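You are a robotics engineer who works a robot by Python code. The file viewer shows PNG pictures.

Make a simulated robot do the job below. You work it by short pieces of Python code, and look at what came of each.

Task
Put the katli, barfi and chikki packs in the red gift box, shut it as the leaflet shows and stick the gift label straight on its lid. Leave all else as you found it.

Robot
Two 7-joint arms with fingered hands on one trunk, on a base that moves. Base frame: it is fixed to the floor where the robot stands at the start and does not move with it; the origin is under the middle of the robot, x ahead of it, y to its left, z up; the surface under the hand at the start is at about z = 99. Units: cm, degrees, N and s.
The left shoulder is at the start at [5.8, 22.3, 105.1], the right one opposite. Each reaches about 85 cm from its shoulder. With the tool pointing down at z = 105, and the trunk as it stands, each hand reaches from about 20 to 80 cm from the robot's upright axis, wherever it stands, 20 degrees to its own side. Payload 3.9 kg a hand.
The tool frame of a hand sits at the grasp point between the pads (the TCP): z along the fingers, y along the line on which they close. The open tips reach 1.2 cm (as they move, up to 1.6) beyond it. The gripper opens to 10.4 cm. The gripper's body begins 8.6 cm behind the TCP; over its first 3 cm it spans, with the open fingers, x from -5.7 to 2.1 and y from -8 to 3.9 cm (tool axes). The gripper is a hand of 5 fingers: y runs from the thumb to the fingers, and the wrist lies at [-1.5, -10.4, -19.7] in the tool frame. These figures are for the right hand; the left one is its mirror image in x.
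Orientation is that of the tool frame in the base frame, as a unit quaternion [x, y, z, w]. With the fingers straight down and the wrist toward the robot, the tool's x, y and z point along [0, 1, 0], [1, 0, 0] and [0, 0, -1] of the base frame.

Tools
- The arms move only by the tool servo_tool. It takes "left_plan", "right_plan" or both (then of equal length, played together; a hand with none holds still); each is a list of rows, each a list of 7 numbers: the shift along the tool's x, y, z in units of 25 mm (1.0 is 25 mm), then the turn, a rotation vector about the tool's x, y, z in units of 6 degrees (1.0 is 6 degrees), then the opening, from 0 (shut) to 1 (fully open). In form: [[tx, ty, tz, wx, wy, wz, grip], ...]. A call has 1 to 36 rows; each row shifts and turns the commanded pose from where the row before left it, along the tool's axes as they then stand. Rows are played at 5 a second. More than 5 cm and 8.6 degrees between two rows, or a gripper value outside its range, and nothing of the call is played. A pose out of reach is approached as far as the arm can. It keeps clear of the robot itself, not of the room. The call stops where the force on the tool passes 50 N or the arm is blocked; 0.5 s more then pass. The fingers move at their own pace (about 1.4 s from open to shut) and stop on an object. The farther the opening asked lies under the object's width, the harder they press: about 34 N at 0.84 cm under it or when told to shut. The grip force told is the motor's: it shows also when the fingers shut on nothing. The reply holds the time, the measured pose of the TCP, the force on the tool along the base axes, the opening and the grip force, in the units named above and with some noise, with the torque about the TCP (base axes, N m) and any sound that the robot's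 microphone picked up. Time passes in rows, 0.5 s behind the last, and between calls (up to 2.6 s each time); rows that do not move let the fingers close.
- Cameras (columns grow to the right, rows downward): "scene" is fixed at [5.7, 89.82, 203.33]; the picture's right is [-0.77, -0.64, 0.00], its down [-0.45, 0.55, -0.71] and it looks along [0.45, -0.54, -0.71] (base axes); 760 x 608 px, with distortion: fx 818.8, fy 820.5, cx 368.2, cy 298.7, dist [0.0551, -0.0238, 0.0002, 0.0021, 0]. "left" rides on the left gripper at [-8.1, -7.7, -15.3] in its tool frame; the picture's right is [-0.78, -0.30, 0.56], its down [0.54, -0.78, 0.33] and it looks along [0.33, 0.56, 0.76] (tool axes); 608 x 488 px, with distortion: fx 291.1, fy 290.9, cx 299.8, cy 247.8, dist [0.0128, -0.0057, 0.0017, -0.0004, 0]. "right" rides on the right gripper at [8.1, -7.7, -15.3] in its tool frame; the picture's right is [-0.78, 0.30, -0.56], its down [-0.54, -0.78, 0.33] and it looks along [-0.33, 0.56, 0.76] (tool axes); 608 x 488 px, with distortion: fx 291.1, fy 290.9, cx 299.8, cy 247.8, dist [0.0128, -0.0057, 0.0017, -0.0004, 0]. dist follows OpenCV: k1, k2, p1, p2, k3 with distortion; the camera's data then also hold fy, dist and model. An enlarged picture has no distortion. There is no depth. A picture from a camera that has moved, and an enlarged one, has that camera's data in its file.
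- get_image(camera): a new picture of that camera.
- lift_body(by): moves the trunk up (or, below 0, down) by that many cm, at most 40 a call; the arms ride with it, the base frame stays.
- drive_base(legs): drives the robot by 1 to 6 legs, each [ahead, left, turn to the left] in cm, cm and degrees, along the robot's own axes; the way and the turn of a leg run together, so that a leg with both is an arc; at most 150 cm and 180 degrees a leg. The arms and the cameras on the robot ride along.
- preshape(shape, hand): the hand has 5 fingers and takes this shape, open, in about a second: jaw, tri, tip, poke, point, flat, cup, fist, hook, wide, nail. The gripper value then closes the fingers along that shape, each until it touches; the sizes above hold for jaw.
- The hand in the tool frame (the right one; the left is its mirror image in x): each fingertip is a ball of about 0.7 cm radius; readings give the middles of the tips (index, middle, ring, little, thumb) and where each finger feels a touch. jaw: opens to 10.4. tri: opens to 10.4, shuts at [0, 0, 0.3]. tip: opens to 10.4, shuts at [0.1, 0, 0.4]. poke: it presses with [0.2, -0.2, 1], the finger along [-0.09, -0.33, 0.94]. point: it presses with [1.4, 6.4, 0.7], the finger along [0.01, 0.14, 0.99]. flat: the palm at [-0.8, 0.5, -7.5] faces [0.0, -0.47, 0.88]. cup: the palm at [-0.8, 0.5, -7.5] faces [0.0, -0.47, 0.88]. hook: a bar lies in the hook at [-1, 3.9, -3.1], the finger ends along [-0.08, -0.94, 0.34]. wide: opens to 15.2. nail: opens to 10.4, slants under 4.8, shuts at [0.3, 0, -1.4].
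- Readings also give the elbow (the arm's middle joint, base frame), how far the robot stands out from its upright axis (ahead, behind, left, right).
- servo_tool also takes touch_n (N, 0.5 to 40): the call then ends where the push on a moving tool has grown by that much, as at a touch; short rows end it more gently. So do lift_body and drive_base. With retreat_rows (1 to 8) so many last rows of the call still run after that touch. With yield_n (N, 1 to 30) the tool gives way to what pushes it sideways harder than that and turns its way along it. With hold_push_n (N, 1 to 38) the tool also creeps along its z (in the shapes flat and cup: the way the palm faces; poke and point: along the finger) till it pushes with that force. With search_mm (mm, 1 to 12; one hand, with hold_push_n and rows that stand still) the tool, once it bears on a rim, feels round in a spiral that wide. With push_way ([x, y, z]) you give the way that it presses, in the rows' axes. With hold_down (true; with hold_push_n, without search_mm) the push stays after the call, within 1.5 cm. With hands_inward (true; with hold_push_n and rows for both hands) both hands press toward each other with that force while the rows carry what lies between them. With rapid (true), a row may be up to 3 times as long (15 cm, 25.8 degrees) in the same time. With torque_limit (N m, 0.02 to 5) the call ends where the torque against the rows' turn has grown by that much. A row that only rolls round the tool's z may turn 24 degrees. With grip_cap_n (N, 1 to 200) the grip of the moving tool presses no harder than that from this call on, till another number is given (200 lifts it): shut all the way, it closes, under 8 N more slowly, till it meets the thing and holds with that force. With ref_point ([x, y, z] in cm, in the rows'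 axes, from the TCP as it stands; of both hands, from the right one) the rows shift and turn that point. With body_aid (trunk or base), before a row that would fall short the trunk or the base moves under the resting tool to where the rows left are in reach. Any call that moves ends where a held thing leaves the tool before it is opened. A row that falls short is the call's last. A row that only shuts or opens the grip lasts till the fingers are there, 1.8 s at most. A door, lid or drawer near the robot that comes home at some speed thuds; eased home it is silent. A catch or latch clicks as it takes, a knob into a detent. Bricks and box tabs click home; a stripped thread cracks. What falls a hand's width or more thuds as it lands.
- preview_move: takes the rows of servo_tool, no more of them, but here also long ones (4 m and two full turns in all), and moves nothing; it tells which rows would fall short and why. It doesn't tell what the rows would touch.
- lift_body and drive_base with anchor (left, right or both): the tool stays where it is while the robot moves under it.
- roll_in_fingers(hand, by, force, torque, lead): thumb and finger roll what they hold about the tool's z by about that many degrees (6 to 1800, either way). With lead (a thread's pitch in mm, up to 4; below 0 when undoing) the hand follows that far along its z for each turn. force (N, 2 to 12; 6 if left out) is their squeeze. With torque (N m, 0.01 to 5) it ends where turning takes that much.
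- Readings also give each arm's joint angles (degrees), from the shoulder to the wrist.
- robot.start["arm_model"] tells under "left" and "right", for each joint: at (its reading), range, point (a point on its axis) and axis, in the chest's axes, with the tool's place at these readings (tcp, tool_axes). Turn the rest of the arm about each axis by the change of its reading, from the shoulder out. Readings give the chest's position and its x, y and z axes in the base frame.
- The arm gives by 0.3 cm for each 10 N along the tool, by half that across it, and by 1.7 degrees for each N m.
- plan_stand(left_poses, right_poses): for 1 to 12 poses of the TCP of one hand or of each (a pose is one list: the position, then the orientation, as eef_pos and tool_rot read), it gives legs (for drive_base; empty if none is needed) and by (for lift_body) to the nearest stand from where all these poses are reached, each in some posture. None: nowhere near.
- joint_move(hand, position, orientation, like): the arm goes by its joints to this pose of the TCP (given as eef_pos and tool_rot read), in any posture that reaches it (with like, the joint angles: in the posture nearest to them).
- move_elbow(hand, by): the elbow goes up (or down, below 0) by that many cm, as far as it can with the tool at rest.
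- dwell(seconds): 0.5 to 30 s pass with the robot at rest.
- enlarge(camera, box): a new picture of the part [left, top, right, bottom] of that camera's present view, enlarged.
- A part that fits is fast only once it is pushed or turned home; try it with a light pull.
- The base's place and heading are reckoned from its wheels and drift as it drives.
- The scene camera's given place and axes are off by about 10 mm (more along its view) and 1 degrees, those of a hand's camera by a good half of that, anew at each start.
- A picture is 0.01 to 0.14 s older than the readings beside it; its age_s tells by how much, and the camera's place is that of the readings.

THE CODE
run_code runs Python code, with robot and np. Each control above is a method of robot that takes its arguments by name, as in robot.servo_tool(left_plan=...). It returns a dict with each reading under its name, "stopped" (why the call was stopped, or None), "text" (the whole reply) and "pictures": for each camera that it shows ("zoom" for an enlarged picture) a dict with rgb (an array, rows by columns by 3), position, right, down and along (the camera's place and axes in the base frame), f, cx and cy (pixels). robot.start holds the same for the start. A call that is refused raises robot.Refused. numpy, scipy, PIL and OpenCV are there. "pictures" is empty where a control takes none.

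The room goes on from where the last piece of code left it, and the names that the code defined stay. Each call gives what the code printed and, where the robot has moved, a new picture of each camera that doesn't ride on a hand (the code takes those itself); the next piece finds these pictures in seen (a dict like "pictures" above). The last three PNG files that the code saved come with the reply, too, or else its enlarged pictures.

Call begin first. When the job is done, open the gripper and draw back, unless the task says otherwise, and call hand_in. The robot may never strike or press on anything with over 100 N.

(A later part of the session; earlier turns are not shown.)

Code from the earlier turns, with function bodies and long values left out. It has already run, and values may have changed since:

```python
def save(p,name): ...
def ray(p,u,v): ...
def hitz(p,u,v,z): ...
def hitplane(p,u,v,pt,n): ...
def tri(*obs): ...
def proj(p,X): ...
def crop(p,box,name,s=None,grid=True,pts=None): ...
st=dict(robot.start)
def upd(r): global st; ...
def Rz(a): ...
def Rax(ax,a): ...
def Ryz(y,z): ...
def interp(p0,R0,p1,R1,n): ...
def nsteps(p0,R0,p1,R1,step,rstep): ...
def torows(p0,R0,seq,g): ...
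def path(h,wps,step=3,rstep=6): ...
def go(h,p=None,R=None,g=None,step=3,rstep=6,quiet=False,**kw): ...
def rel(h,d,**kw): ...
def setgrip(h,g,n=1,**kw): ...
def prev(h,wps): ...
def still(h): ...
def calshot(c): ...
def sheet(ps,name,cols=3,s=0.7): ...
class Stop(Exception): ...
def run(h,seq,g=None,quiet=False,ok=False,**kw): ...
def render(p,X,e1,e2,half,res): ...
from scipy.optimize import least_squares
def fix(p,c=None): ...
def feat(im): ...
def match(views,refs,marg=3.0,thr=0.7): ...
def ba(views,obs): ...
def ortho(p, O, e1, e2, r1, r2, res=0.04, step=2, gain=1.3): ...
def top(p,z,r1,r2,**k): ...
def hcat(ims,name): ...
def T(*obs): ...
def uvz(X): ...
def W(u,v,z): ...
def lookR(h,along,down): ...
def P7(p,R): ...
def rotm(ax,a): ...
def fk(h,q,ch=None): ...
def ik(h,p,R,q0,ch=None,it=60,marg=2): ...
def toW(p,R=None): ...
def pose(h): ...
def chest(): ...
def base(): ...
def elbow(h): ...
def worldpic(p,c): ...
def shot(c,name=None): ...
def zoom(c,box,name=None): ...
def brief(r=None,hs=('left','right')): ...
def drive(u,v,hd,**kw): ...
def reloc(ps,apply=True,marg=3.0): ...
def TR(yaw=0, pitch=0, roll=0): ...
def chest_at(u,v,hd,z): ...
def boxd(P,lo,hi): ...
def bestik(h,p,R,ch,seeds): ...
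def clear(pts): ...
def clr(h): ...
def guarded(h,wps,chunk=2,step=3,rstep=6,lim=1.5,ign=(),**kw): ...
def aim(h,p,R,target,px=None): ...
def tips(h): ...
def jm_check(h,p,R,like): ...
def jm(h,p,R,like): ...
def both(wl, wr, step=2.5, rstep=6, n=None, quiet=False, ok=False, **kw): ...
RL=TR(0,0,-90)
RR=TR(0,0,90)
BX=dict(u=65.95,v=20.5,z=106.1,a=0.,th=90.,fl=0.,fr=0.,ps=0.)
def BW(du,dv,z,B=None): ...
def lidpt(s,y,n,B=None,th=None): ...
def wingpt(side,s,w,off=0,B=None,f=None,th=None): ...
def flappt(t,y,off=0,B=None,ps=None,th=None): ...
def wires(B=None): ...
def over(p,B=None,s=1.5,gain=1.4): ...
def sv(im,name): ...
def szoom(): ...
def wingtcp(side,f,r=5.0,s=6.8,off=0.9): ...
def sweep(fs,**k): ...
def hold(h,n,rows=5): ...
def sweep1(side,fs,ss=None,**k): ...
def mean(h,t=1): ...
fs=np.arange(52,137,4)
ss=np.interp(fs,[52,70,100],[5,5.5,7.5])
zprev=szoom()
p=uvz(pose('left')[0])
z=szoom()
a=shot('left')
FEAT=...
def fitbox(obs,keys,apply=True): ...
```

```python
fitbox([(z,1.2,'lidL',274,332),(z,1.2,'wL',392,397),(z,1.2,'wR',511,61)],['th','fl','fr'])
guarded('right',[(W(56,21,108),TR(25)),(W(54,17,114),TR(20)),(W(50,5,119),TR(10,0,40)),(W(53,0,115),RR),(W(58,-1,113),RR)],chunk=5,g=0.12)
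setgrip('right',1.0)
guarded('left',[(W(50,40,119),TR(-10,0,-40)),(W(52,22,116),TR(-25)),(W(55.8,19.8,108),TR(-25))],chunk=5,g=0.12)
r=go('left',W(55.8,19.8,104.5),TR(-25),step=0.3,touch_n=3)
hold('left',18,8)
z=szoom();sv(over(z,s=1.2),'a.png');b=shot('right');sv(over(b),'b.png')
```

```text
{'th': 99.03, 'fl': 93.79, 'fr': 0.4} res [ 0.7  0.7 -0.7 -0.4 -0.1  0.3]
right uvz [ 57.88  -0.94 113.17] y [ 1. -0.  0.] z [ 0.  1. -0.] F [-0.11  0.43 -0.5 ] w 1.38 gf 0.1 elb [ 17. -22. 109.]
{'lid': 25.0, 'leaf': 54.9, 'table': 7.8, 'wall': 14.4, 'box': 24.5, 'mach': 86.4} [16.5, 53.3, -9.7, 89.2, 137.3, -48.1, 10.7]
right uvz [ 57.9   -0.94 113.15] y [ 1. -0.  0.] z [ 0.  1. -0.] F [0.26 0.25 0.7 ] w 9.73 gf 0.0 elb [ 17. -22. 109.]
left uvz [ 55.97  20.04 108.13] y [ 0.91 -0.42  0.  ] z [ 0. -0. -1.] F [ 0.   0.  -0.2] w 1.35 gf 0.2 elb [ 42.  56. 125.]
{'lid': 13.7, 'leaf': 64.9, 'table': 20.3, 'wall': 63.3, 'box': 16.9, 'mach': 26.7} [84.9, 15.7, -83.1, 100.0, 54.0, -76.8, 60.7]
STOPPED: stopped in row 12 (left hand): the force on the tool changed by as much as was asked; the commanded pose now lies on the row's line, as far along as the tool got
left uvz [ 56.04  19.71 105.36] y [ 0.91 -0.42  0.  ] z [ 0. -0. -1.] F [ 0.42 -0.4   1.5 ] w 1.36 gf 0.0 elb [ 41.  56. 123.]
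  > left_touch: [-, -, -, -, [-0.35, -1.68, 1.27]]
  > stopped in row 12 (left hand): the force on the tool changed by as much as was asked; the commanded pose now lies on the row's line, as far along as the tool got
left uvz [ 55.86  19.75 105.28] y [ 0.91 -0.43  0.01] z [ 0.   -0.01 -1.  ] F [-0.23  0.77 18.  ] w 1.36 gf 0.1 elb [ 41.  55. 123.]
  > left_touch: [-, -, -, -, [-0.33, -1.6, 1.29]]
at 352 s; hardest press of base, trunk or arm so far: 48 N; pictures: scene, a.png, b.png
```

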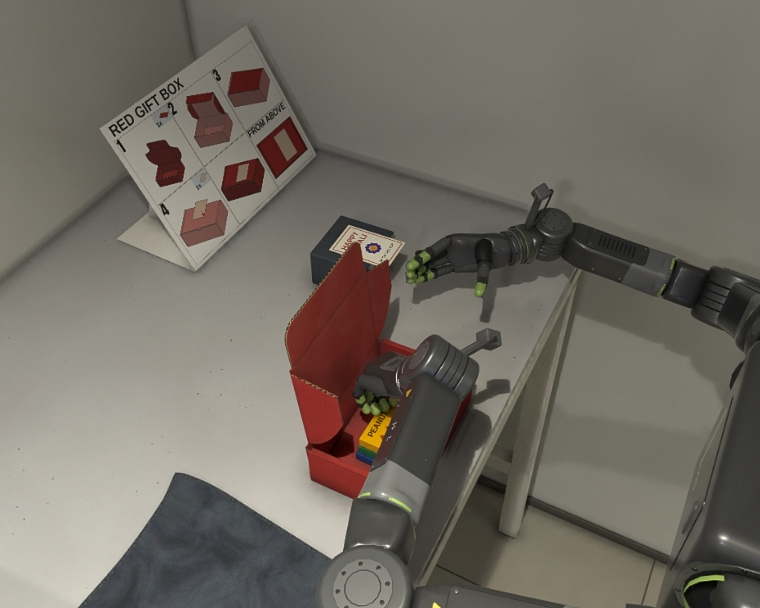

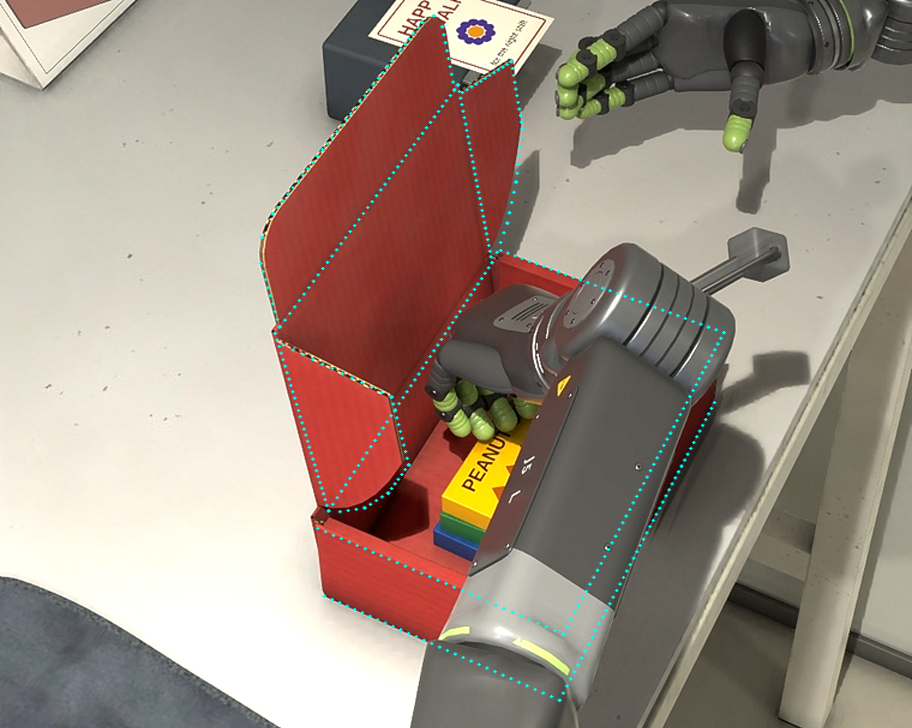

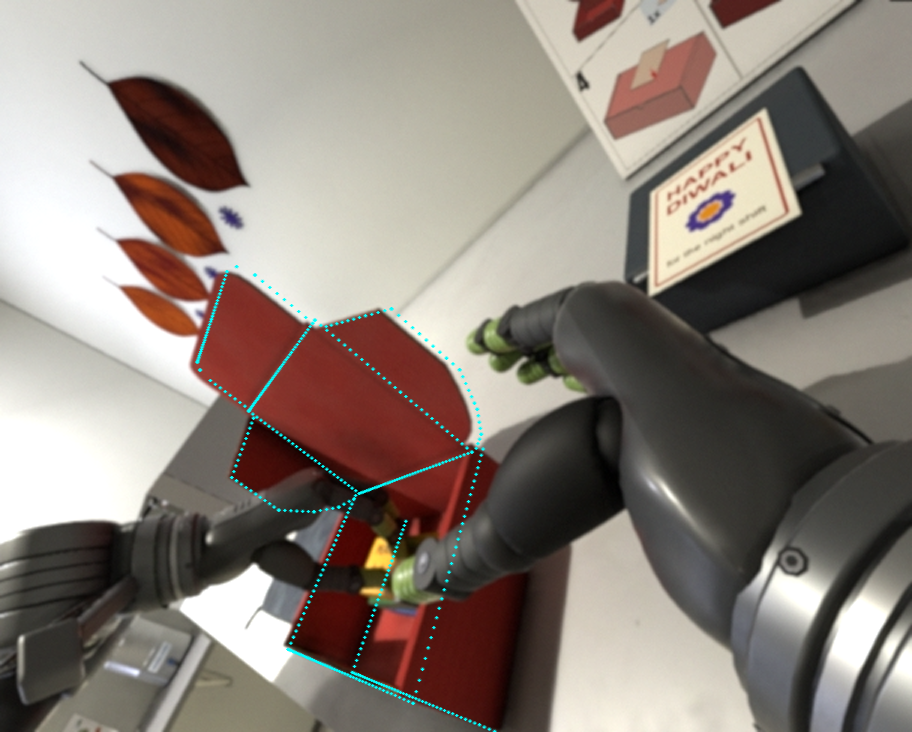

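```python
def wingtcp(side,f,r=5.0,s=6.8,off=0.9,th=90):
    R=RL if side>0 else RR
    return wingpt(side,s,r,off,f=f,th=th)-R.apply([1.11*side,5.87,0.39]),R
run('right',path('right',[wingtcp(-1,0,r=9,s=5.2,off=2.1,th=99),wingtcp(-1,0,s=5.2,off=2.1,th=99)],step=1))
fs=np.arange(0,61,4)
run('right',[wingtcp(-1,f,s=5.1,off=1.15,th=np.interp(f,[0,30],[99,88])) for f in fs])
sv(over(szoom(),s=1.2),'a.png')
fs=np.arange(64,139,4);ss=np.interp(fs,[52,70,100],[5,5.5,7.5])
run('right',[wingtcp(-1,f,s=s_,off=1.1,r=4.9,th=90) for f,s_ in zip(fs,ss)])
mean('right',1.5)
BX['fr']=130
zprev=szoom();sv(over(zprev,s=1.2),'b.png')
p=uvz(pose('right')[0])
run('right',path('right',[(W(p[0]-0.7,8,p[2]),None),(W(p[0]-0.7,0,p[2]),None)],step=1))
mean('right',1);BX['fr']=94
z=szoom();sv(over(z,s=1.2),'c.png')
```

```text
right uvz [ 60.77   4.45 112.13] y [ 1. -0. -0.] z [0. 1. 0.] F [0.45 0.62 0.3 ] w 9.73 gf 0.0 elb [ 21. -19. 107.]
  > left_touch: [-, -, -, -, [-0.33, -1.79, 1.19]]
right uvz [ 54.25   5.7  112.14] y [ 1. -0.  0.] z [0. 1. 0.] F [ 3.3   0.07 -0.4 ] w 9.43 gf 0.2 elb [ 15. -22. 108.]
  > left_touch: [-, -, -, -, [-0.35, -1.69, 1.26]]
  > right_touch: [[0.5, 4.72, 0.86], -, -, -, -]
right uvz [ 53.33  12.09 114.4 ] y [ 1.  0. -0.] z [-0.  1. -0.] F [ 0.22 -1.28  1.1 ] w 9.6 gf 0.0 elb [ 17. -22. 110.]
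  > left_touch: [[-1.03, 1.39, 1.23], -, -, -, [-0.33, -1.75, 1.17]]
  > right_touch: [-, [-1.49, 6.1, 1.23], -, -, -]
left uvz [ 55.91  19.75 105.33] y [ 0.9  -0.43  0.01] z [ 0.   -0.01 -1.  ] F [ 1.49  0.69 17.4 ] w 1.25 gf 0.0 elb [ 41.  56. 123.]
right uvz [ 53.31  12.09 114.42] y [ 1.  0. -0.] z [-0.  1. -0.] F [-0.24 -1.48  0.9 ] w 9.6 gf 0.0 elb [ 17. -22. 110.]
  > left_touch: [-, -, -, -, [-0.41, -1.7, 1.17]]
  > right_touch: [-, [-1.45, 6.13, 1.09], -, -, -]
right uvz [ 52.82   0.11 114.77] y [ 1.    0.01 -0.01] z [-0.01  1.   -0.  ] F [-1.01 -0.39  0.  ] w 9.59 gf 0.0 elb [ 13. -23. 110.]
  > left_touch: [[-0.95, 1.41, 1.16], -, -, -, [-0.43, -1.67, 1.24]]
left uvz [ 55.91  19.75 105.32] y [ 0.91 -0.42  0.  ] z [ 0.   -0.01 -1.  ] F [ 0.6  1.3 18.3] w 1.25 gf 0.0 elb [ 41.  56. 123.]
right uvz [ 52.82   0.09 114.78] y [ 1.  0. -0.] z [-0.  1. -0.] F [-0.2   0.04 -0.3 ] w 9.59 gf 0.0 elb [ 12. -23. 110.]
  > left_touch: [[-0.95, 1.36, 1.16], -, -, -, [-0.4, -1.69, 1.19]]
at 372 s; hardest press of base, trunk or arm so far: 48 N; pictures: scene, a.png, b.png, c.png
```

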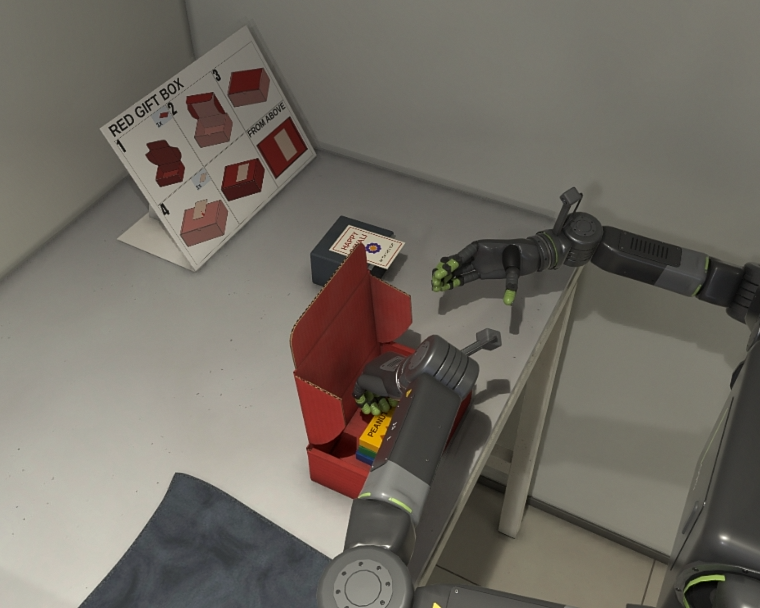

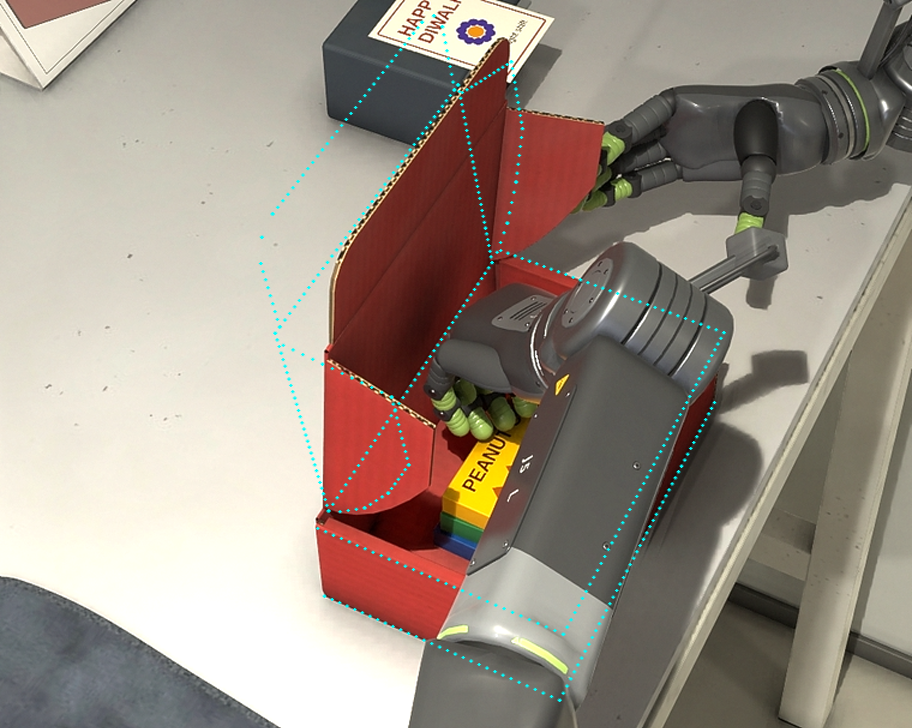

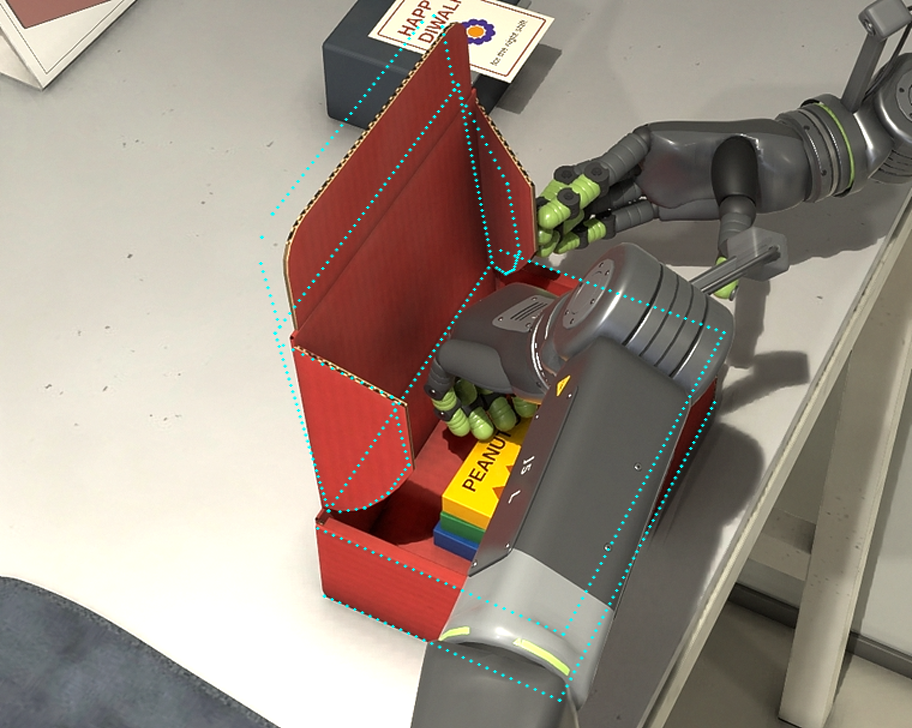

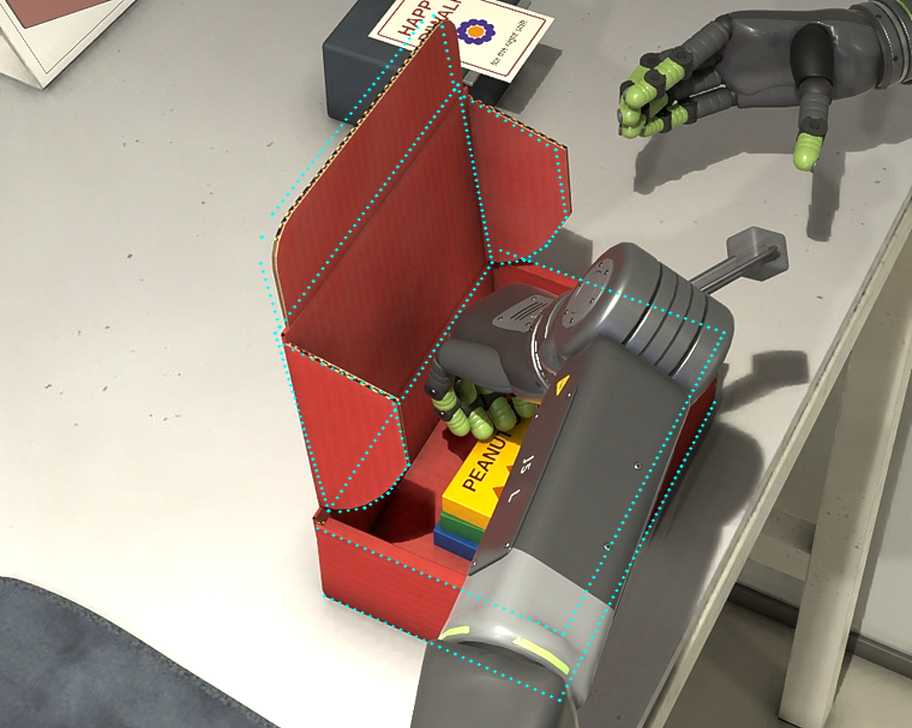

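```python
fitbox([(zprev,1.2,'lidL',293,338),(zprev,1.2,'wL',407,404),(zprev,1.2,'wR',532,184)],['th','fl','fr'],False)
fitbox([(z,1.2,'lidL',284,335),(z,1.2,'wL',399,400),(z,1.2,'wR',567,148),(z,1.2,'flb',322,595) ],['th','fl','fr'])
b=shot('right');sv(over(b),'b.png')
```

```text
{'th': 95.03, 'fl': 95.25, 'fr': 122.35} res [-1.2 -0.   0.1  0.1  0.6  1.3]
{'th': 96.92, 'fl': 94.6, 'fr': 88.87} res [ -0.4   0.3   0.6   0.3  -0.4  -0.2 197.7  87.3]
at 374 s; hardest press of base, trunk or arm so far: 48 N; pictures: b.png
```

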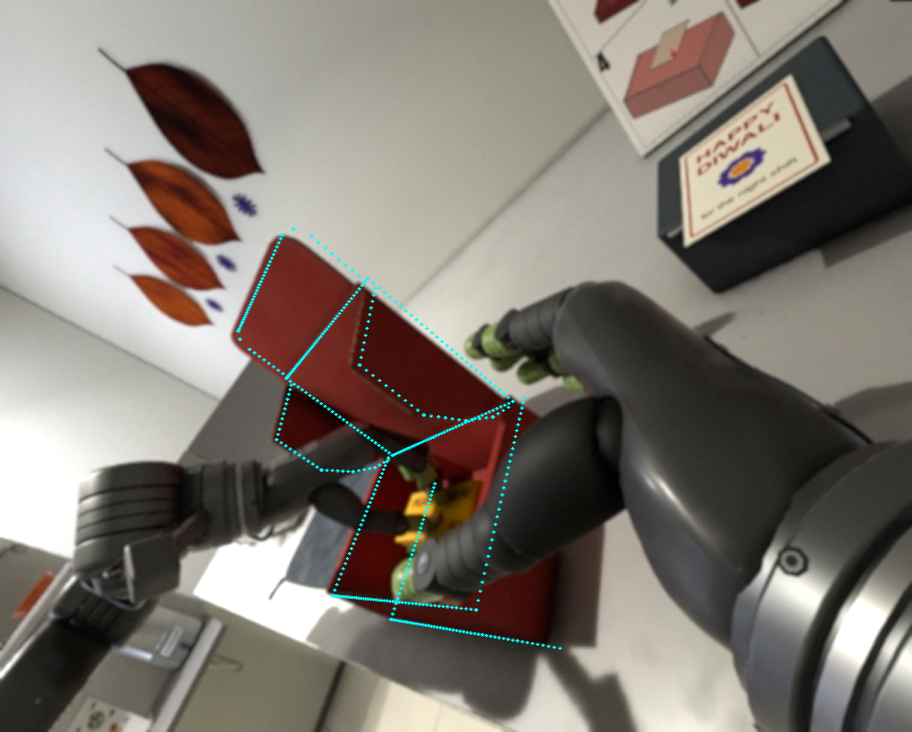

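```python
guarded('left',[(W(55.5,19.8,108),TR(-25)),(W(50,23,116),TR(-20)),(W(48,40,120),TR(-10,0,-40)),(W(54,48,116),RL)],chunk=5,g=0.12)
setgrip('left',1.0)
guarded('right',[(W(50,0,122),TR(0,0,50)),(W(52,10,132),TR(0,0,10)),(W(60,20.5,133),TR(1.2,-5))],chunk=4,g=0.45)
z=szoom();sv(over(z,s=1.2),'a.png');still('left');a=shot('left');sv(over(a),'b.png');b=shot('right');sv(over(b),'c.png')
def flaptcp(ps,th,lead=0,t=5.0,y=0.3):
    pitch=ps+(90-th)+lead
    R=Rz(BX['a'])*TR(0,pitch)
    return flappt(t,y,0,ps=ps,th=th)-R.apply([0,0,0.35]),R
prev('right',[flaptcp(0,97),flaptcp(30,97,10),flaptcp(60,97,0),flaptcp(85,98,-5),flaptcp(103,98,-12)])
q=st['right_joint angles']
for a_ in[(0,97,0),(30,97,10),(60,97,0),(85,98,-5),(103,98,-12)]:
    q,e,pts=ik('right',*flaptcp(*a_),q);print(q.round(0),round(e,2),uvz(pts[3]),uvz(pts[5]))
```

```text
left uvz [ 53.85  48.09 115.91] y [ 1.   -0.01 -0.  ] z [-0.01 -1.    0.  ] F [-0.2   0.04  0.6 ] w 1.2 gf 0.0 elb [ 15.  78. 114.]
{'lid': 32.1, 'leaf': 86.0, 'table': 11.0, 'wall': 85.2, 'box': 31.5, 'mach': 15.3} [15.1, 65.2, -20.7, 106.4, 150.6, -30.2, 6.2]
left uvz [ 53.82  48.05 115.92] y [ 1.   -0.01 -0.  ] z [-0.01 -1.    0.  ] F [ 0.74 -0.78  0.1 ] w 9.82 gf 0.1 elb [ 15.  78. 114.]
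right uvz [ 59.77  20.55 132.99] y [ 1.    0.02 -0.09] z [-0.09 -0.   -1.  ] F [0.25 0.66 0.6 ] w 4.73 gf 0.1 elb [ 39.  -5. 138.]
{'lid': 22.8, 'leaf': 71.0, 'table': 32.3, 'wall': 31.8, 'box': 29.9, 'mach': 63.9} [108.8, 19.0, -68.0, 79.3, 74.4, -104.1, 55.3]
every row is in reach
right fingertips at the last pose, as now bent (base frame): [[55.3, 34.4, 123.7], [55.7, 32.8, 123.7], [55.7, 31.2, 123.9], [55.0, 29.3, 124.2], [54.6, 33.6, 117.5]]
[102.  15. -72.  68.  70. -95.  48.] 0.0 [ 40.86  -2.41 134.77] [ 58.06  19.23 147.2 ]
[ 98.  30. -81. 113.  32. -86.  79.] 0.0 [ 38.6 -10.5 131.7] [ 43.72  18.94 136.79]
[ 93.  32. -92. 125.   2. -91.  91.] 0.0 [ 38.42 -11.46 128.48] [ 39.05  18.84 127.79]
[  86.   31. -104.  123.  -30.  -96.   99.] 0.0 [ 38.65 -10.85 124.58] [ 38.43  18.82 118.41]
[  82.   29. -110.  117.  -47. -100.  104.] 0.02 [ 38.8   -9.92 122.23] [ 39.43  18.83 112.66]
at 397 s; hardest press of base, trunk or arm so far: 48 N; pictures: scene, a.png, b.png, c.png
```

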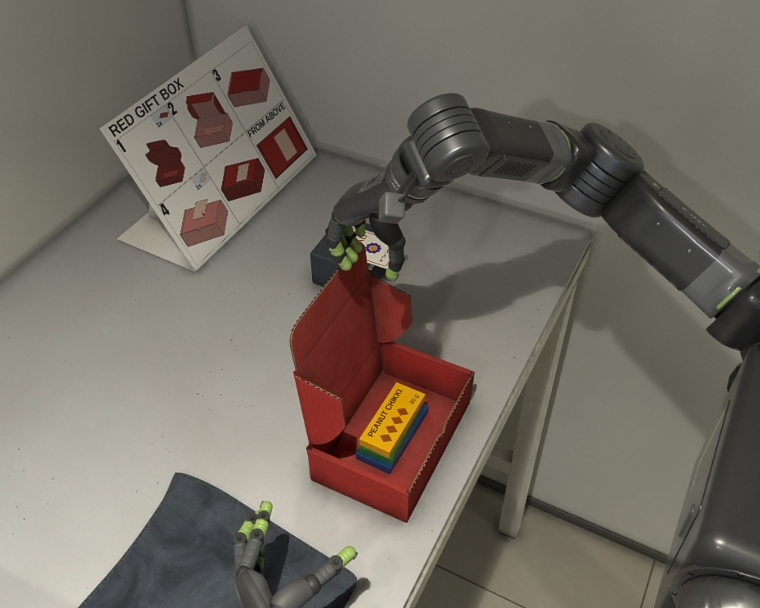

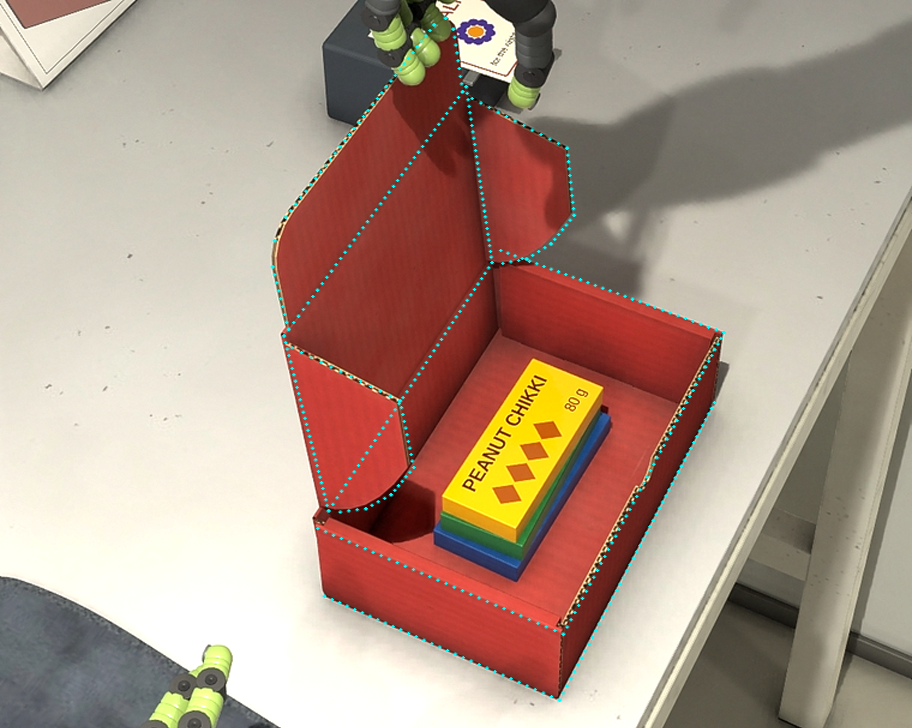

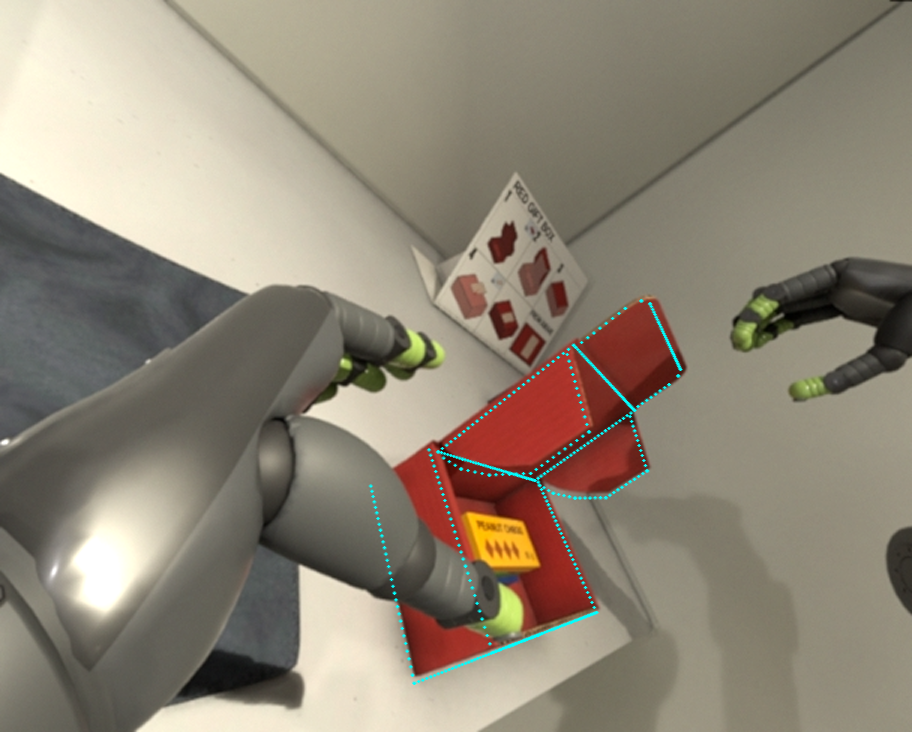

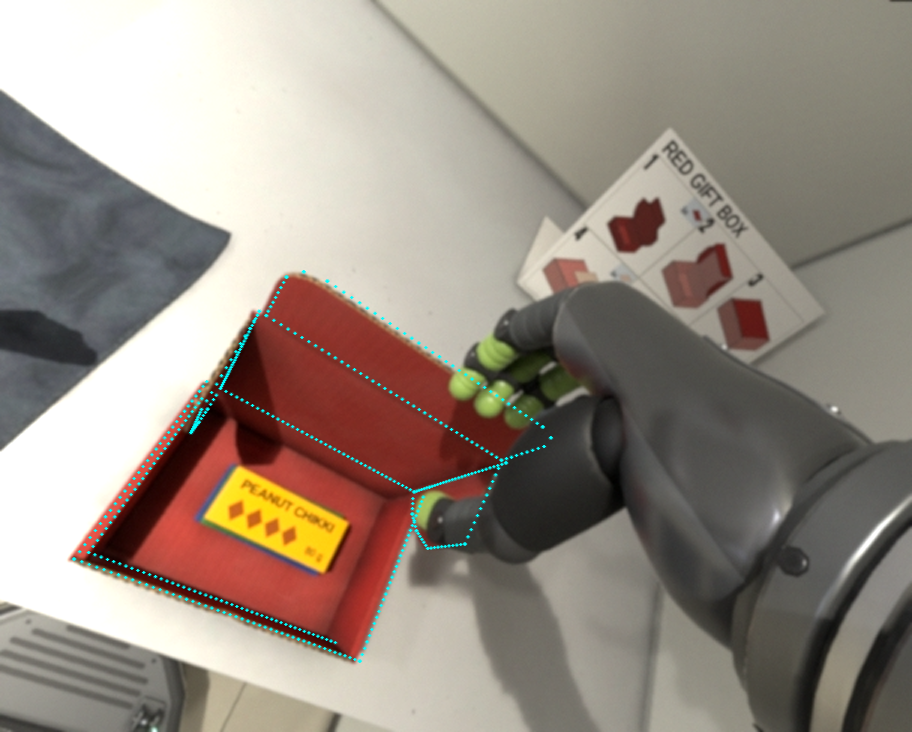

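```python
p,R=flaptcp(0,97)
run('right',path('right',[(p-R.apply([0,0,5]),R),(p,R)],step=1.5))
setgrip('right',0.0,grip_cap_n=22)
run('right',[flaptcp(ps,97,lead=min(ps,8)) for ps in np.arange(3,37,3)])
mean('right',0.6)
BX['ps']=36
z=szoom();sv(over(z,s=1.2),'a.png');a=shot('left');sv(over(a),'b.png')
```

```text
right uvz [ 65.95  20.81 126.55] y [ 0.99  0.02 -0.12] z [-0.12 -0.   -0.99] F [ 0.08 -0.53 -0.4 ] w 4.73 gf 0.0 elb [ 41.  -3. 135.]
right uvz [ 65.94  20.76 126.54] y [ 0.99  0.03 -0.13] z [-0.13 -0.   -0.99] F [-0.16 -0.27 -0.4 ] w 0.0 gf 21.9 elb [ 41.  -3. 135.]
  > right_touch: [[0.49, 0.01, 0.28], [-1.05, -0.14, 0.33], [-2.63, -0.19, 0.12], [-4.15, -0.35, -1.18], [-0.03, -0.36, 0.3]]
right uvz [ 62.28  21.18 126.35] y [0.79 0.03 0.61] z [ 0.61  0.01 -0.79] F [-1.81 -0.3  10.9 ] w 0.0 gf 22.0 elb [ 38. -11. 131.]
  > right_touch: [[0.83, 0.15, 0.29], [-0.95, -0.09, 0.26], [-2.76, -0.28, -0.13], [-4.21, -0.2, -1.26], [-0.05, -0.29, 0.44]]
left uvz [ 53.91  48.19 115.83] y [ 1.   -0.01 -0.  ] z [-0.01 -1.    0.  ] F [ 1.03  0.48 -0.4 ] w 9.82 gf 0.1 elb [ 15.  78. 114.]
right uvz [ 62.4   20.94 126.34] y [0.79 0.02 0.61] z [ 0.61  0.01 -0.79] F [-1.19 -2.09  8.8 ] w 0.0 gf 21.7 elb [ 38. -11. 131.]
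  > right_touch: [[0.82, 0.31, 0.18], [-1.01, -0.11, 0.29], [-2.71, -0.27, -0.1], [-4.2, -0.23, -1.28], [0.11, -0.19, 0.41]]
at 407 s; hardest press of base, trunk or arm so far: 48 N; pictures: scene, a.png, b.png
```

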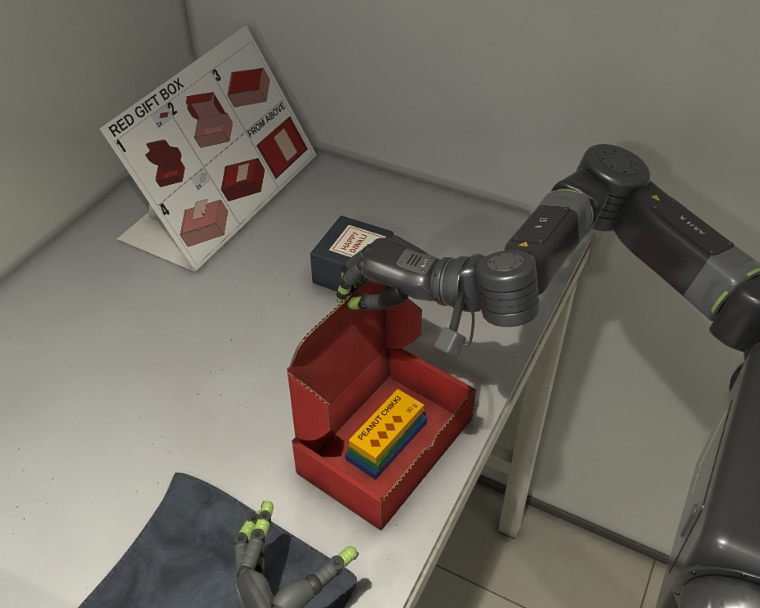

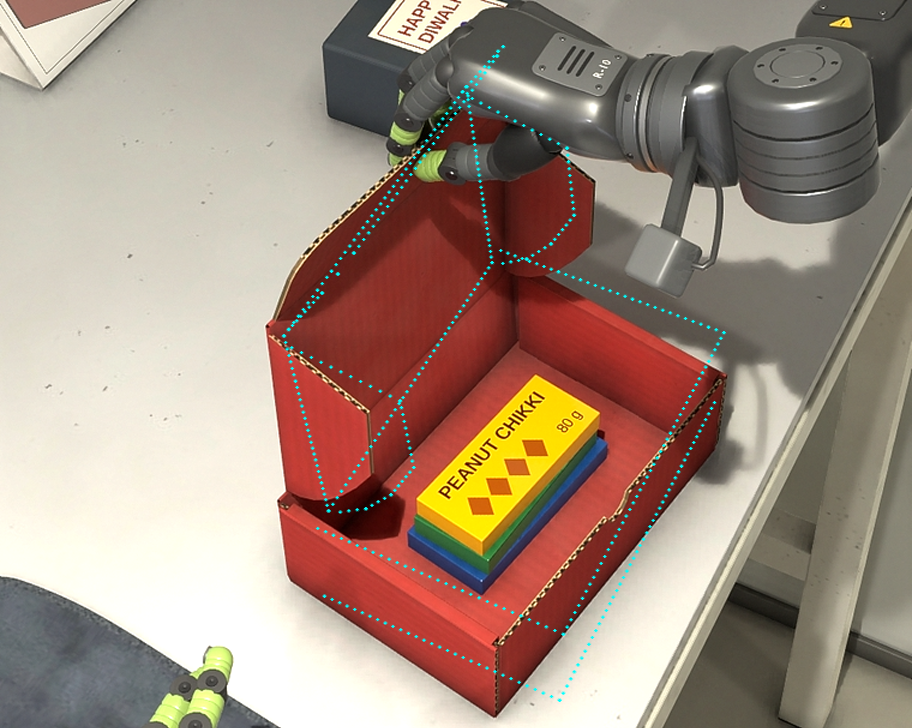

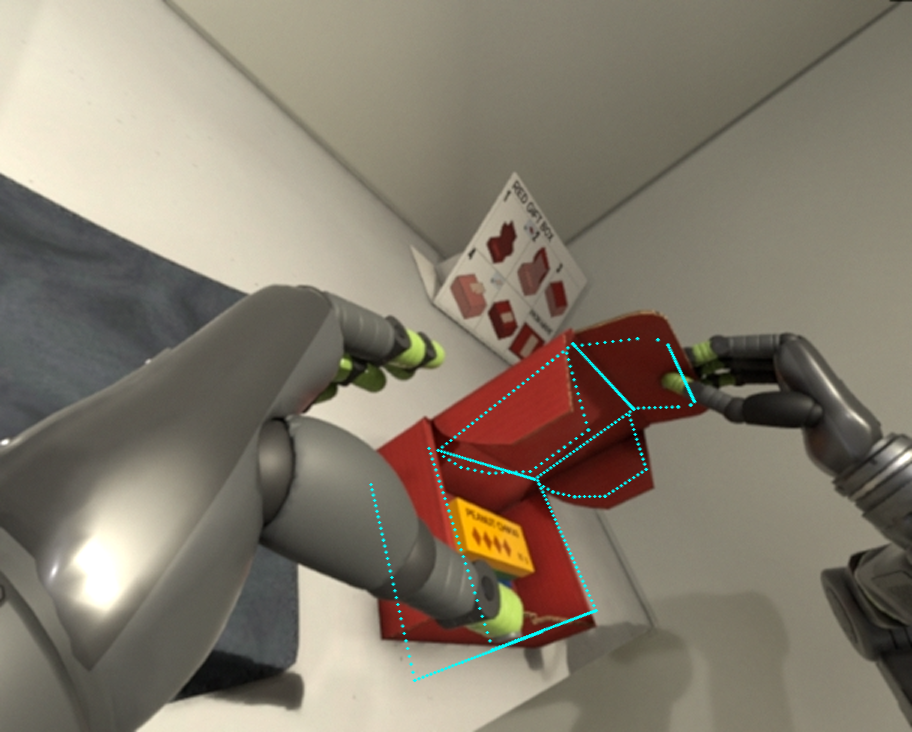

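```python
fitbox([(z,1.2,'lidL',268,328),(z,1.2,'wL',369,411),(z,1.2,'wR',594,182),(z,1.2,'blb',288,579),(z,1.2,'flb',493,716),(z,1.2,'frt',725,378),(z,1.2,'flt',497,642),(a,1.5,'lidL',571,331),(a,1.5,'wR',653,487),(a,1.5,'fL',660,314)],['u','v','a','th','fl','fr','ps'])
sv(over(z,s=1.2),'a.png');sv(over(a),'b.png')
print(st['right_fingertips'],st['right_moment'])
p,R=pose('right');print('pinch',uvz(p+R.apply([0,0,.35])),'model',uvz(flappt(5,0)))
```

```text
{'u': 64.06, 'v': 20.65, 'a': -8.93, 'th': 91.37, 'fl': 94.28, 'fr': 89.67, 'ps': 20.1} res [ 0.5 -1.8  0.7  0.5 -0.   0.1 -1.2 -1.5  0.6  0.3  0.4 -3.9 -0.4  5.1 -1.5  2.1 -1.3  2.  -6.5  1.5]
[[0.69, 0.57, 0.28], [-1.08, 0.33, 0.41], [-2.82, 0.28, -0.04], [-4.26, 0.21, -1.25], [0.19, -0.72, 0.23]] [-0.24, 0.06, 0.24]
pinch [ 62.61  20.95 126.06] model [ 62.83  20.84 125.88]
at 407 s; hardest press of base, trunk or arm so far: 48 N; pictures: a.png, b.png
```

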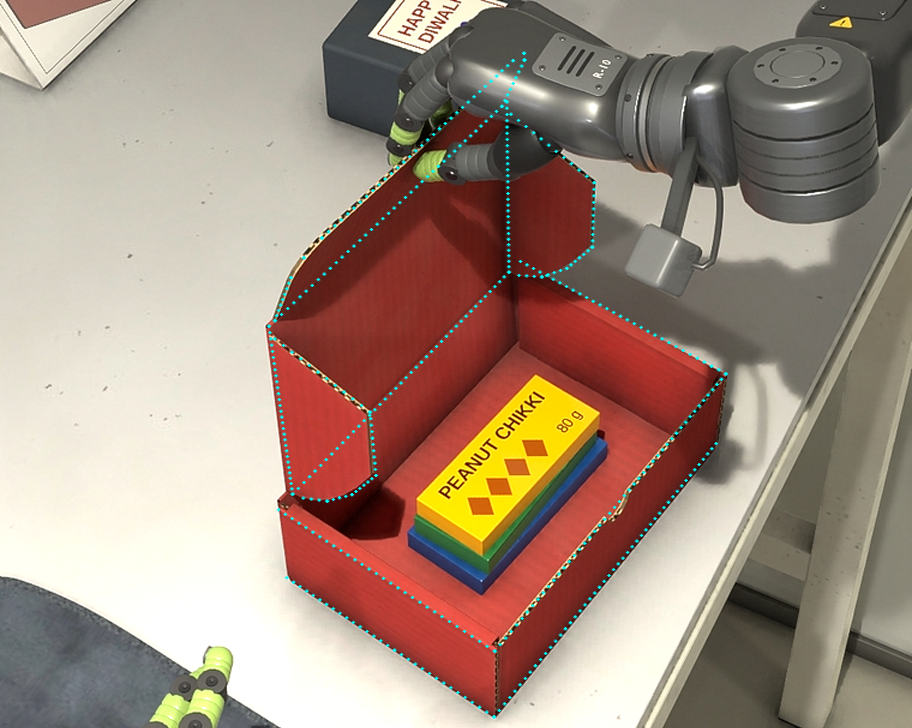

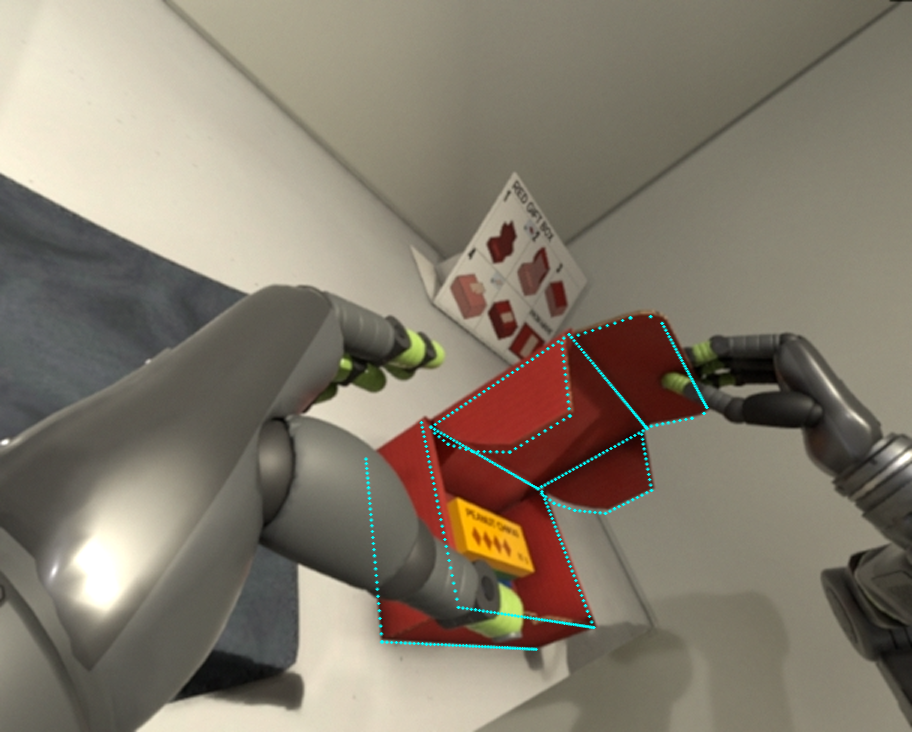

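```python
def flaptcp(ps,th,lead=0,t=5.1,y=0.1,yaw=None):
    pitch=ps+(90-th)+lead
    R=Rz(BX['a'] if yaw is None else yaw)*TR(0,pitch)
    return flappt(t,y,0,ps=ps,th=th)-R.apply([0,0,0.35]),R
pss=np.arange(26,66,3)
run('right',[flaptcp(ps,np.interp(ps,[20,50],[91.5,96]),lead=np.interp(ps,[20,45,65],[18,2,-3]),yaw=np.interp(ps,[20,50],[1,-2])) for ps in pss])
mean('right',0.6)
BX.update(ps=62,th=95)
z=szoom();sv(over(z,s=1.2),'a.png');a=shot('left');sv(over(a),'b.png')
```

```text
right uvz [ 61.12  21.36 123.79] y [ 0.56 -0.02  0.83] z [ 0.83 -0.03 -0.56] F [-0.78  1.51  5.9 ] w 0.0 gf 21.8 elb [ 40. -10. 128.]
  > right_touch: [[0.8, -0.08, 0.39], [-1.33, -0.05, 0.49], [-2.61, -0.24, 0.04], [-4.2, -0.49, -1.1], [-0.14, -0.38, 0.2]]
left uvz [ 53.92  48.2  115.82] y [ 1.   -0.01 -0.  ] z [-0.01 -1.    0.  ] F [-1.14 -0.05 -0.4 ] w 9.82 gf 0.0 elb [ 15.  78. 114.]
right uvz [ 61.1   21.33 123.77] y [ 0.56 -0.02  0.83] z [ 0.83 -0.03 -0.56] F [-0.99  1.97  6.8 ] w 0.0 gf 22.1 elb [ 40. -10. 128.]
  > right_touch: [[0.82, 0.03, 0.46], [-1.17, -0.08, 0.5], [-2.68, -0.19, 0.04], [-4.15, -0.48, -1.12], [-0.17, -0.45, 0.18]]
at 411 s; hardest press of base, trunk or arm so far: 48 N; pictures: scene, a.png, b.png
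```

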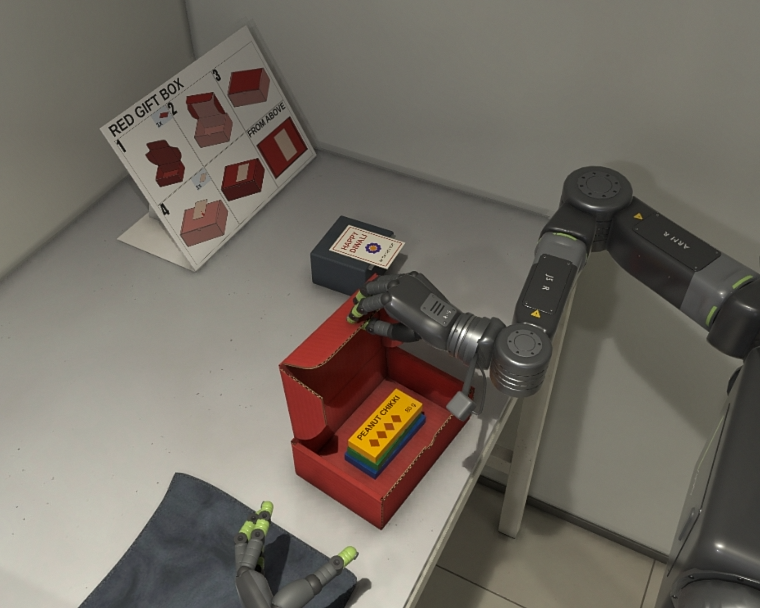

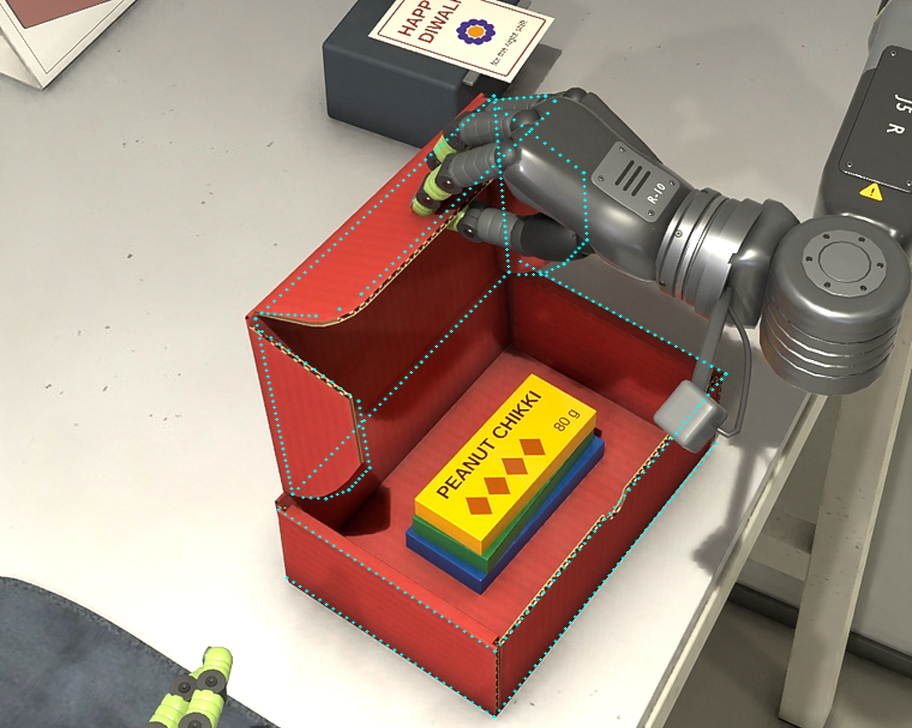

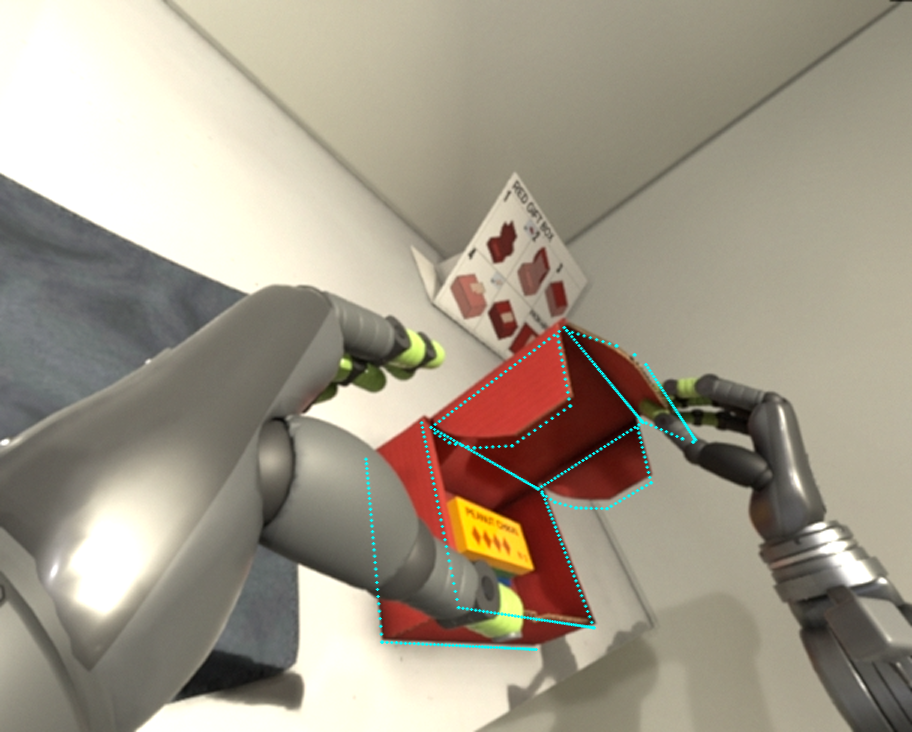

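```python
pss=np.arange(68,105,3)
run('right',[flaptcp(ps,96.5,lead=np.interp(ps,[65,104],[-3,-12]),yaw=np.interp(ps,[65,104],[-2,-5])) for ps in pss])
mean('right',1.0)
BX.update(ps=105,th=97)
zprev=szoom();sv(over(zprev,s=1.2),'a.png');aprev=shot('left');sv(over(aprev),'b.png')
```

```text
right uvz [ 60.42  21.21 120.32] y [ 0.07 -0.    1.  ] z [ 0.99 -0.08 -0.07] F [0.34 3.31 8.6 ] w 0.0 gf 22.1 elb [ 39.  -8. 120.]
  > right_touch: [[0.72, -0.01, 0.43], [-1.4, 0.27, 0.91], [-2.81, -0.09, 0.18], -, [0.05, -0.49, -0.02]]
left uvz [ 53.92  48.21 115.81] y [ 1.   -0.01 -0.  ] z [-0.01 -1.    0.  ] F [-0.09 -0.39  0.2 ] w 9.82 gf 0.1 elb [ 15.  78. 114.]
right uvz [ 60.42  21.18 120.31] y [ 0.07 -0.01  1.  ] z [ 0.99 -0.09 -0.07] F [-0.18  2.81  8.5 ] w 0.0 gf 21.6 elb [ 39.  -8. 119.]
  > right_touch: [[0.72, -0.01, 0.36], [-1.12, 0.12, 0.8], [-2.76, 0.0, 0.14], -, [0.02, -0.52, -0.08]]
at 415 s; hardest press of base, trunk or arm so far: 48 N; pictures: scene, a.png, b.png
```

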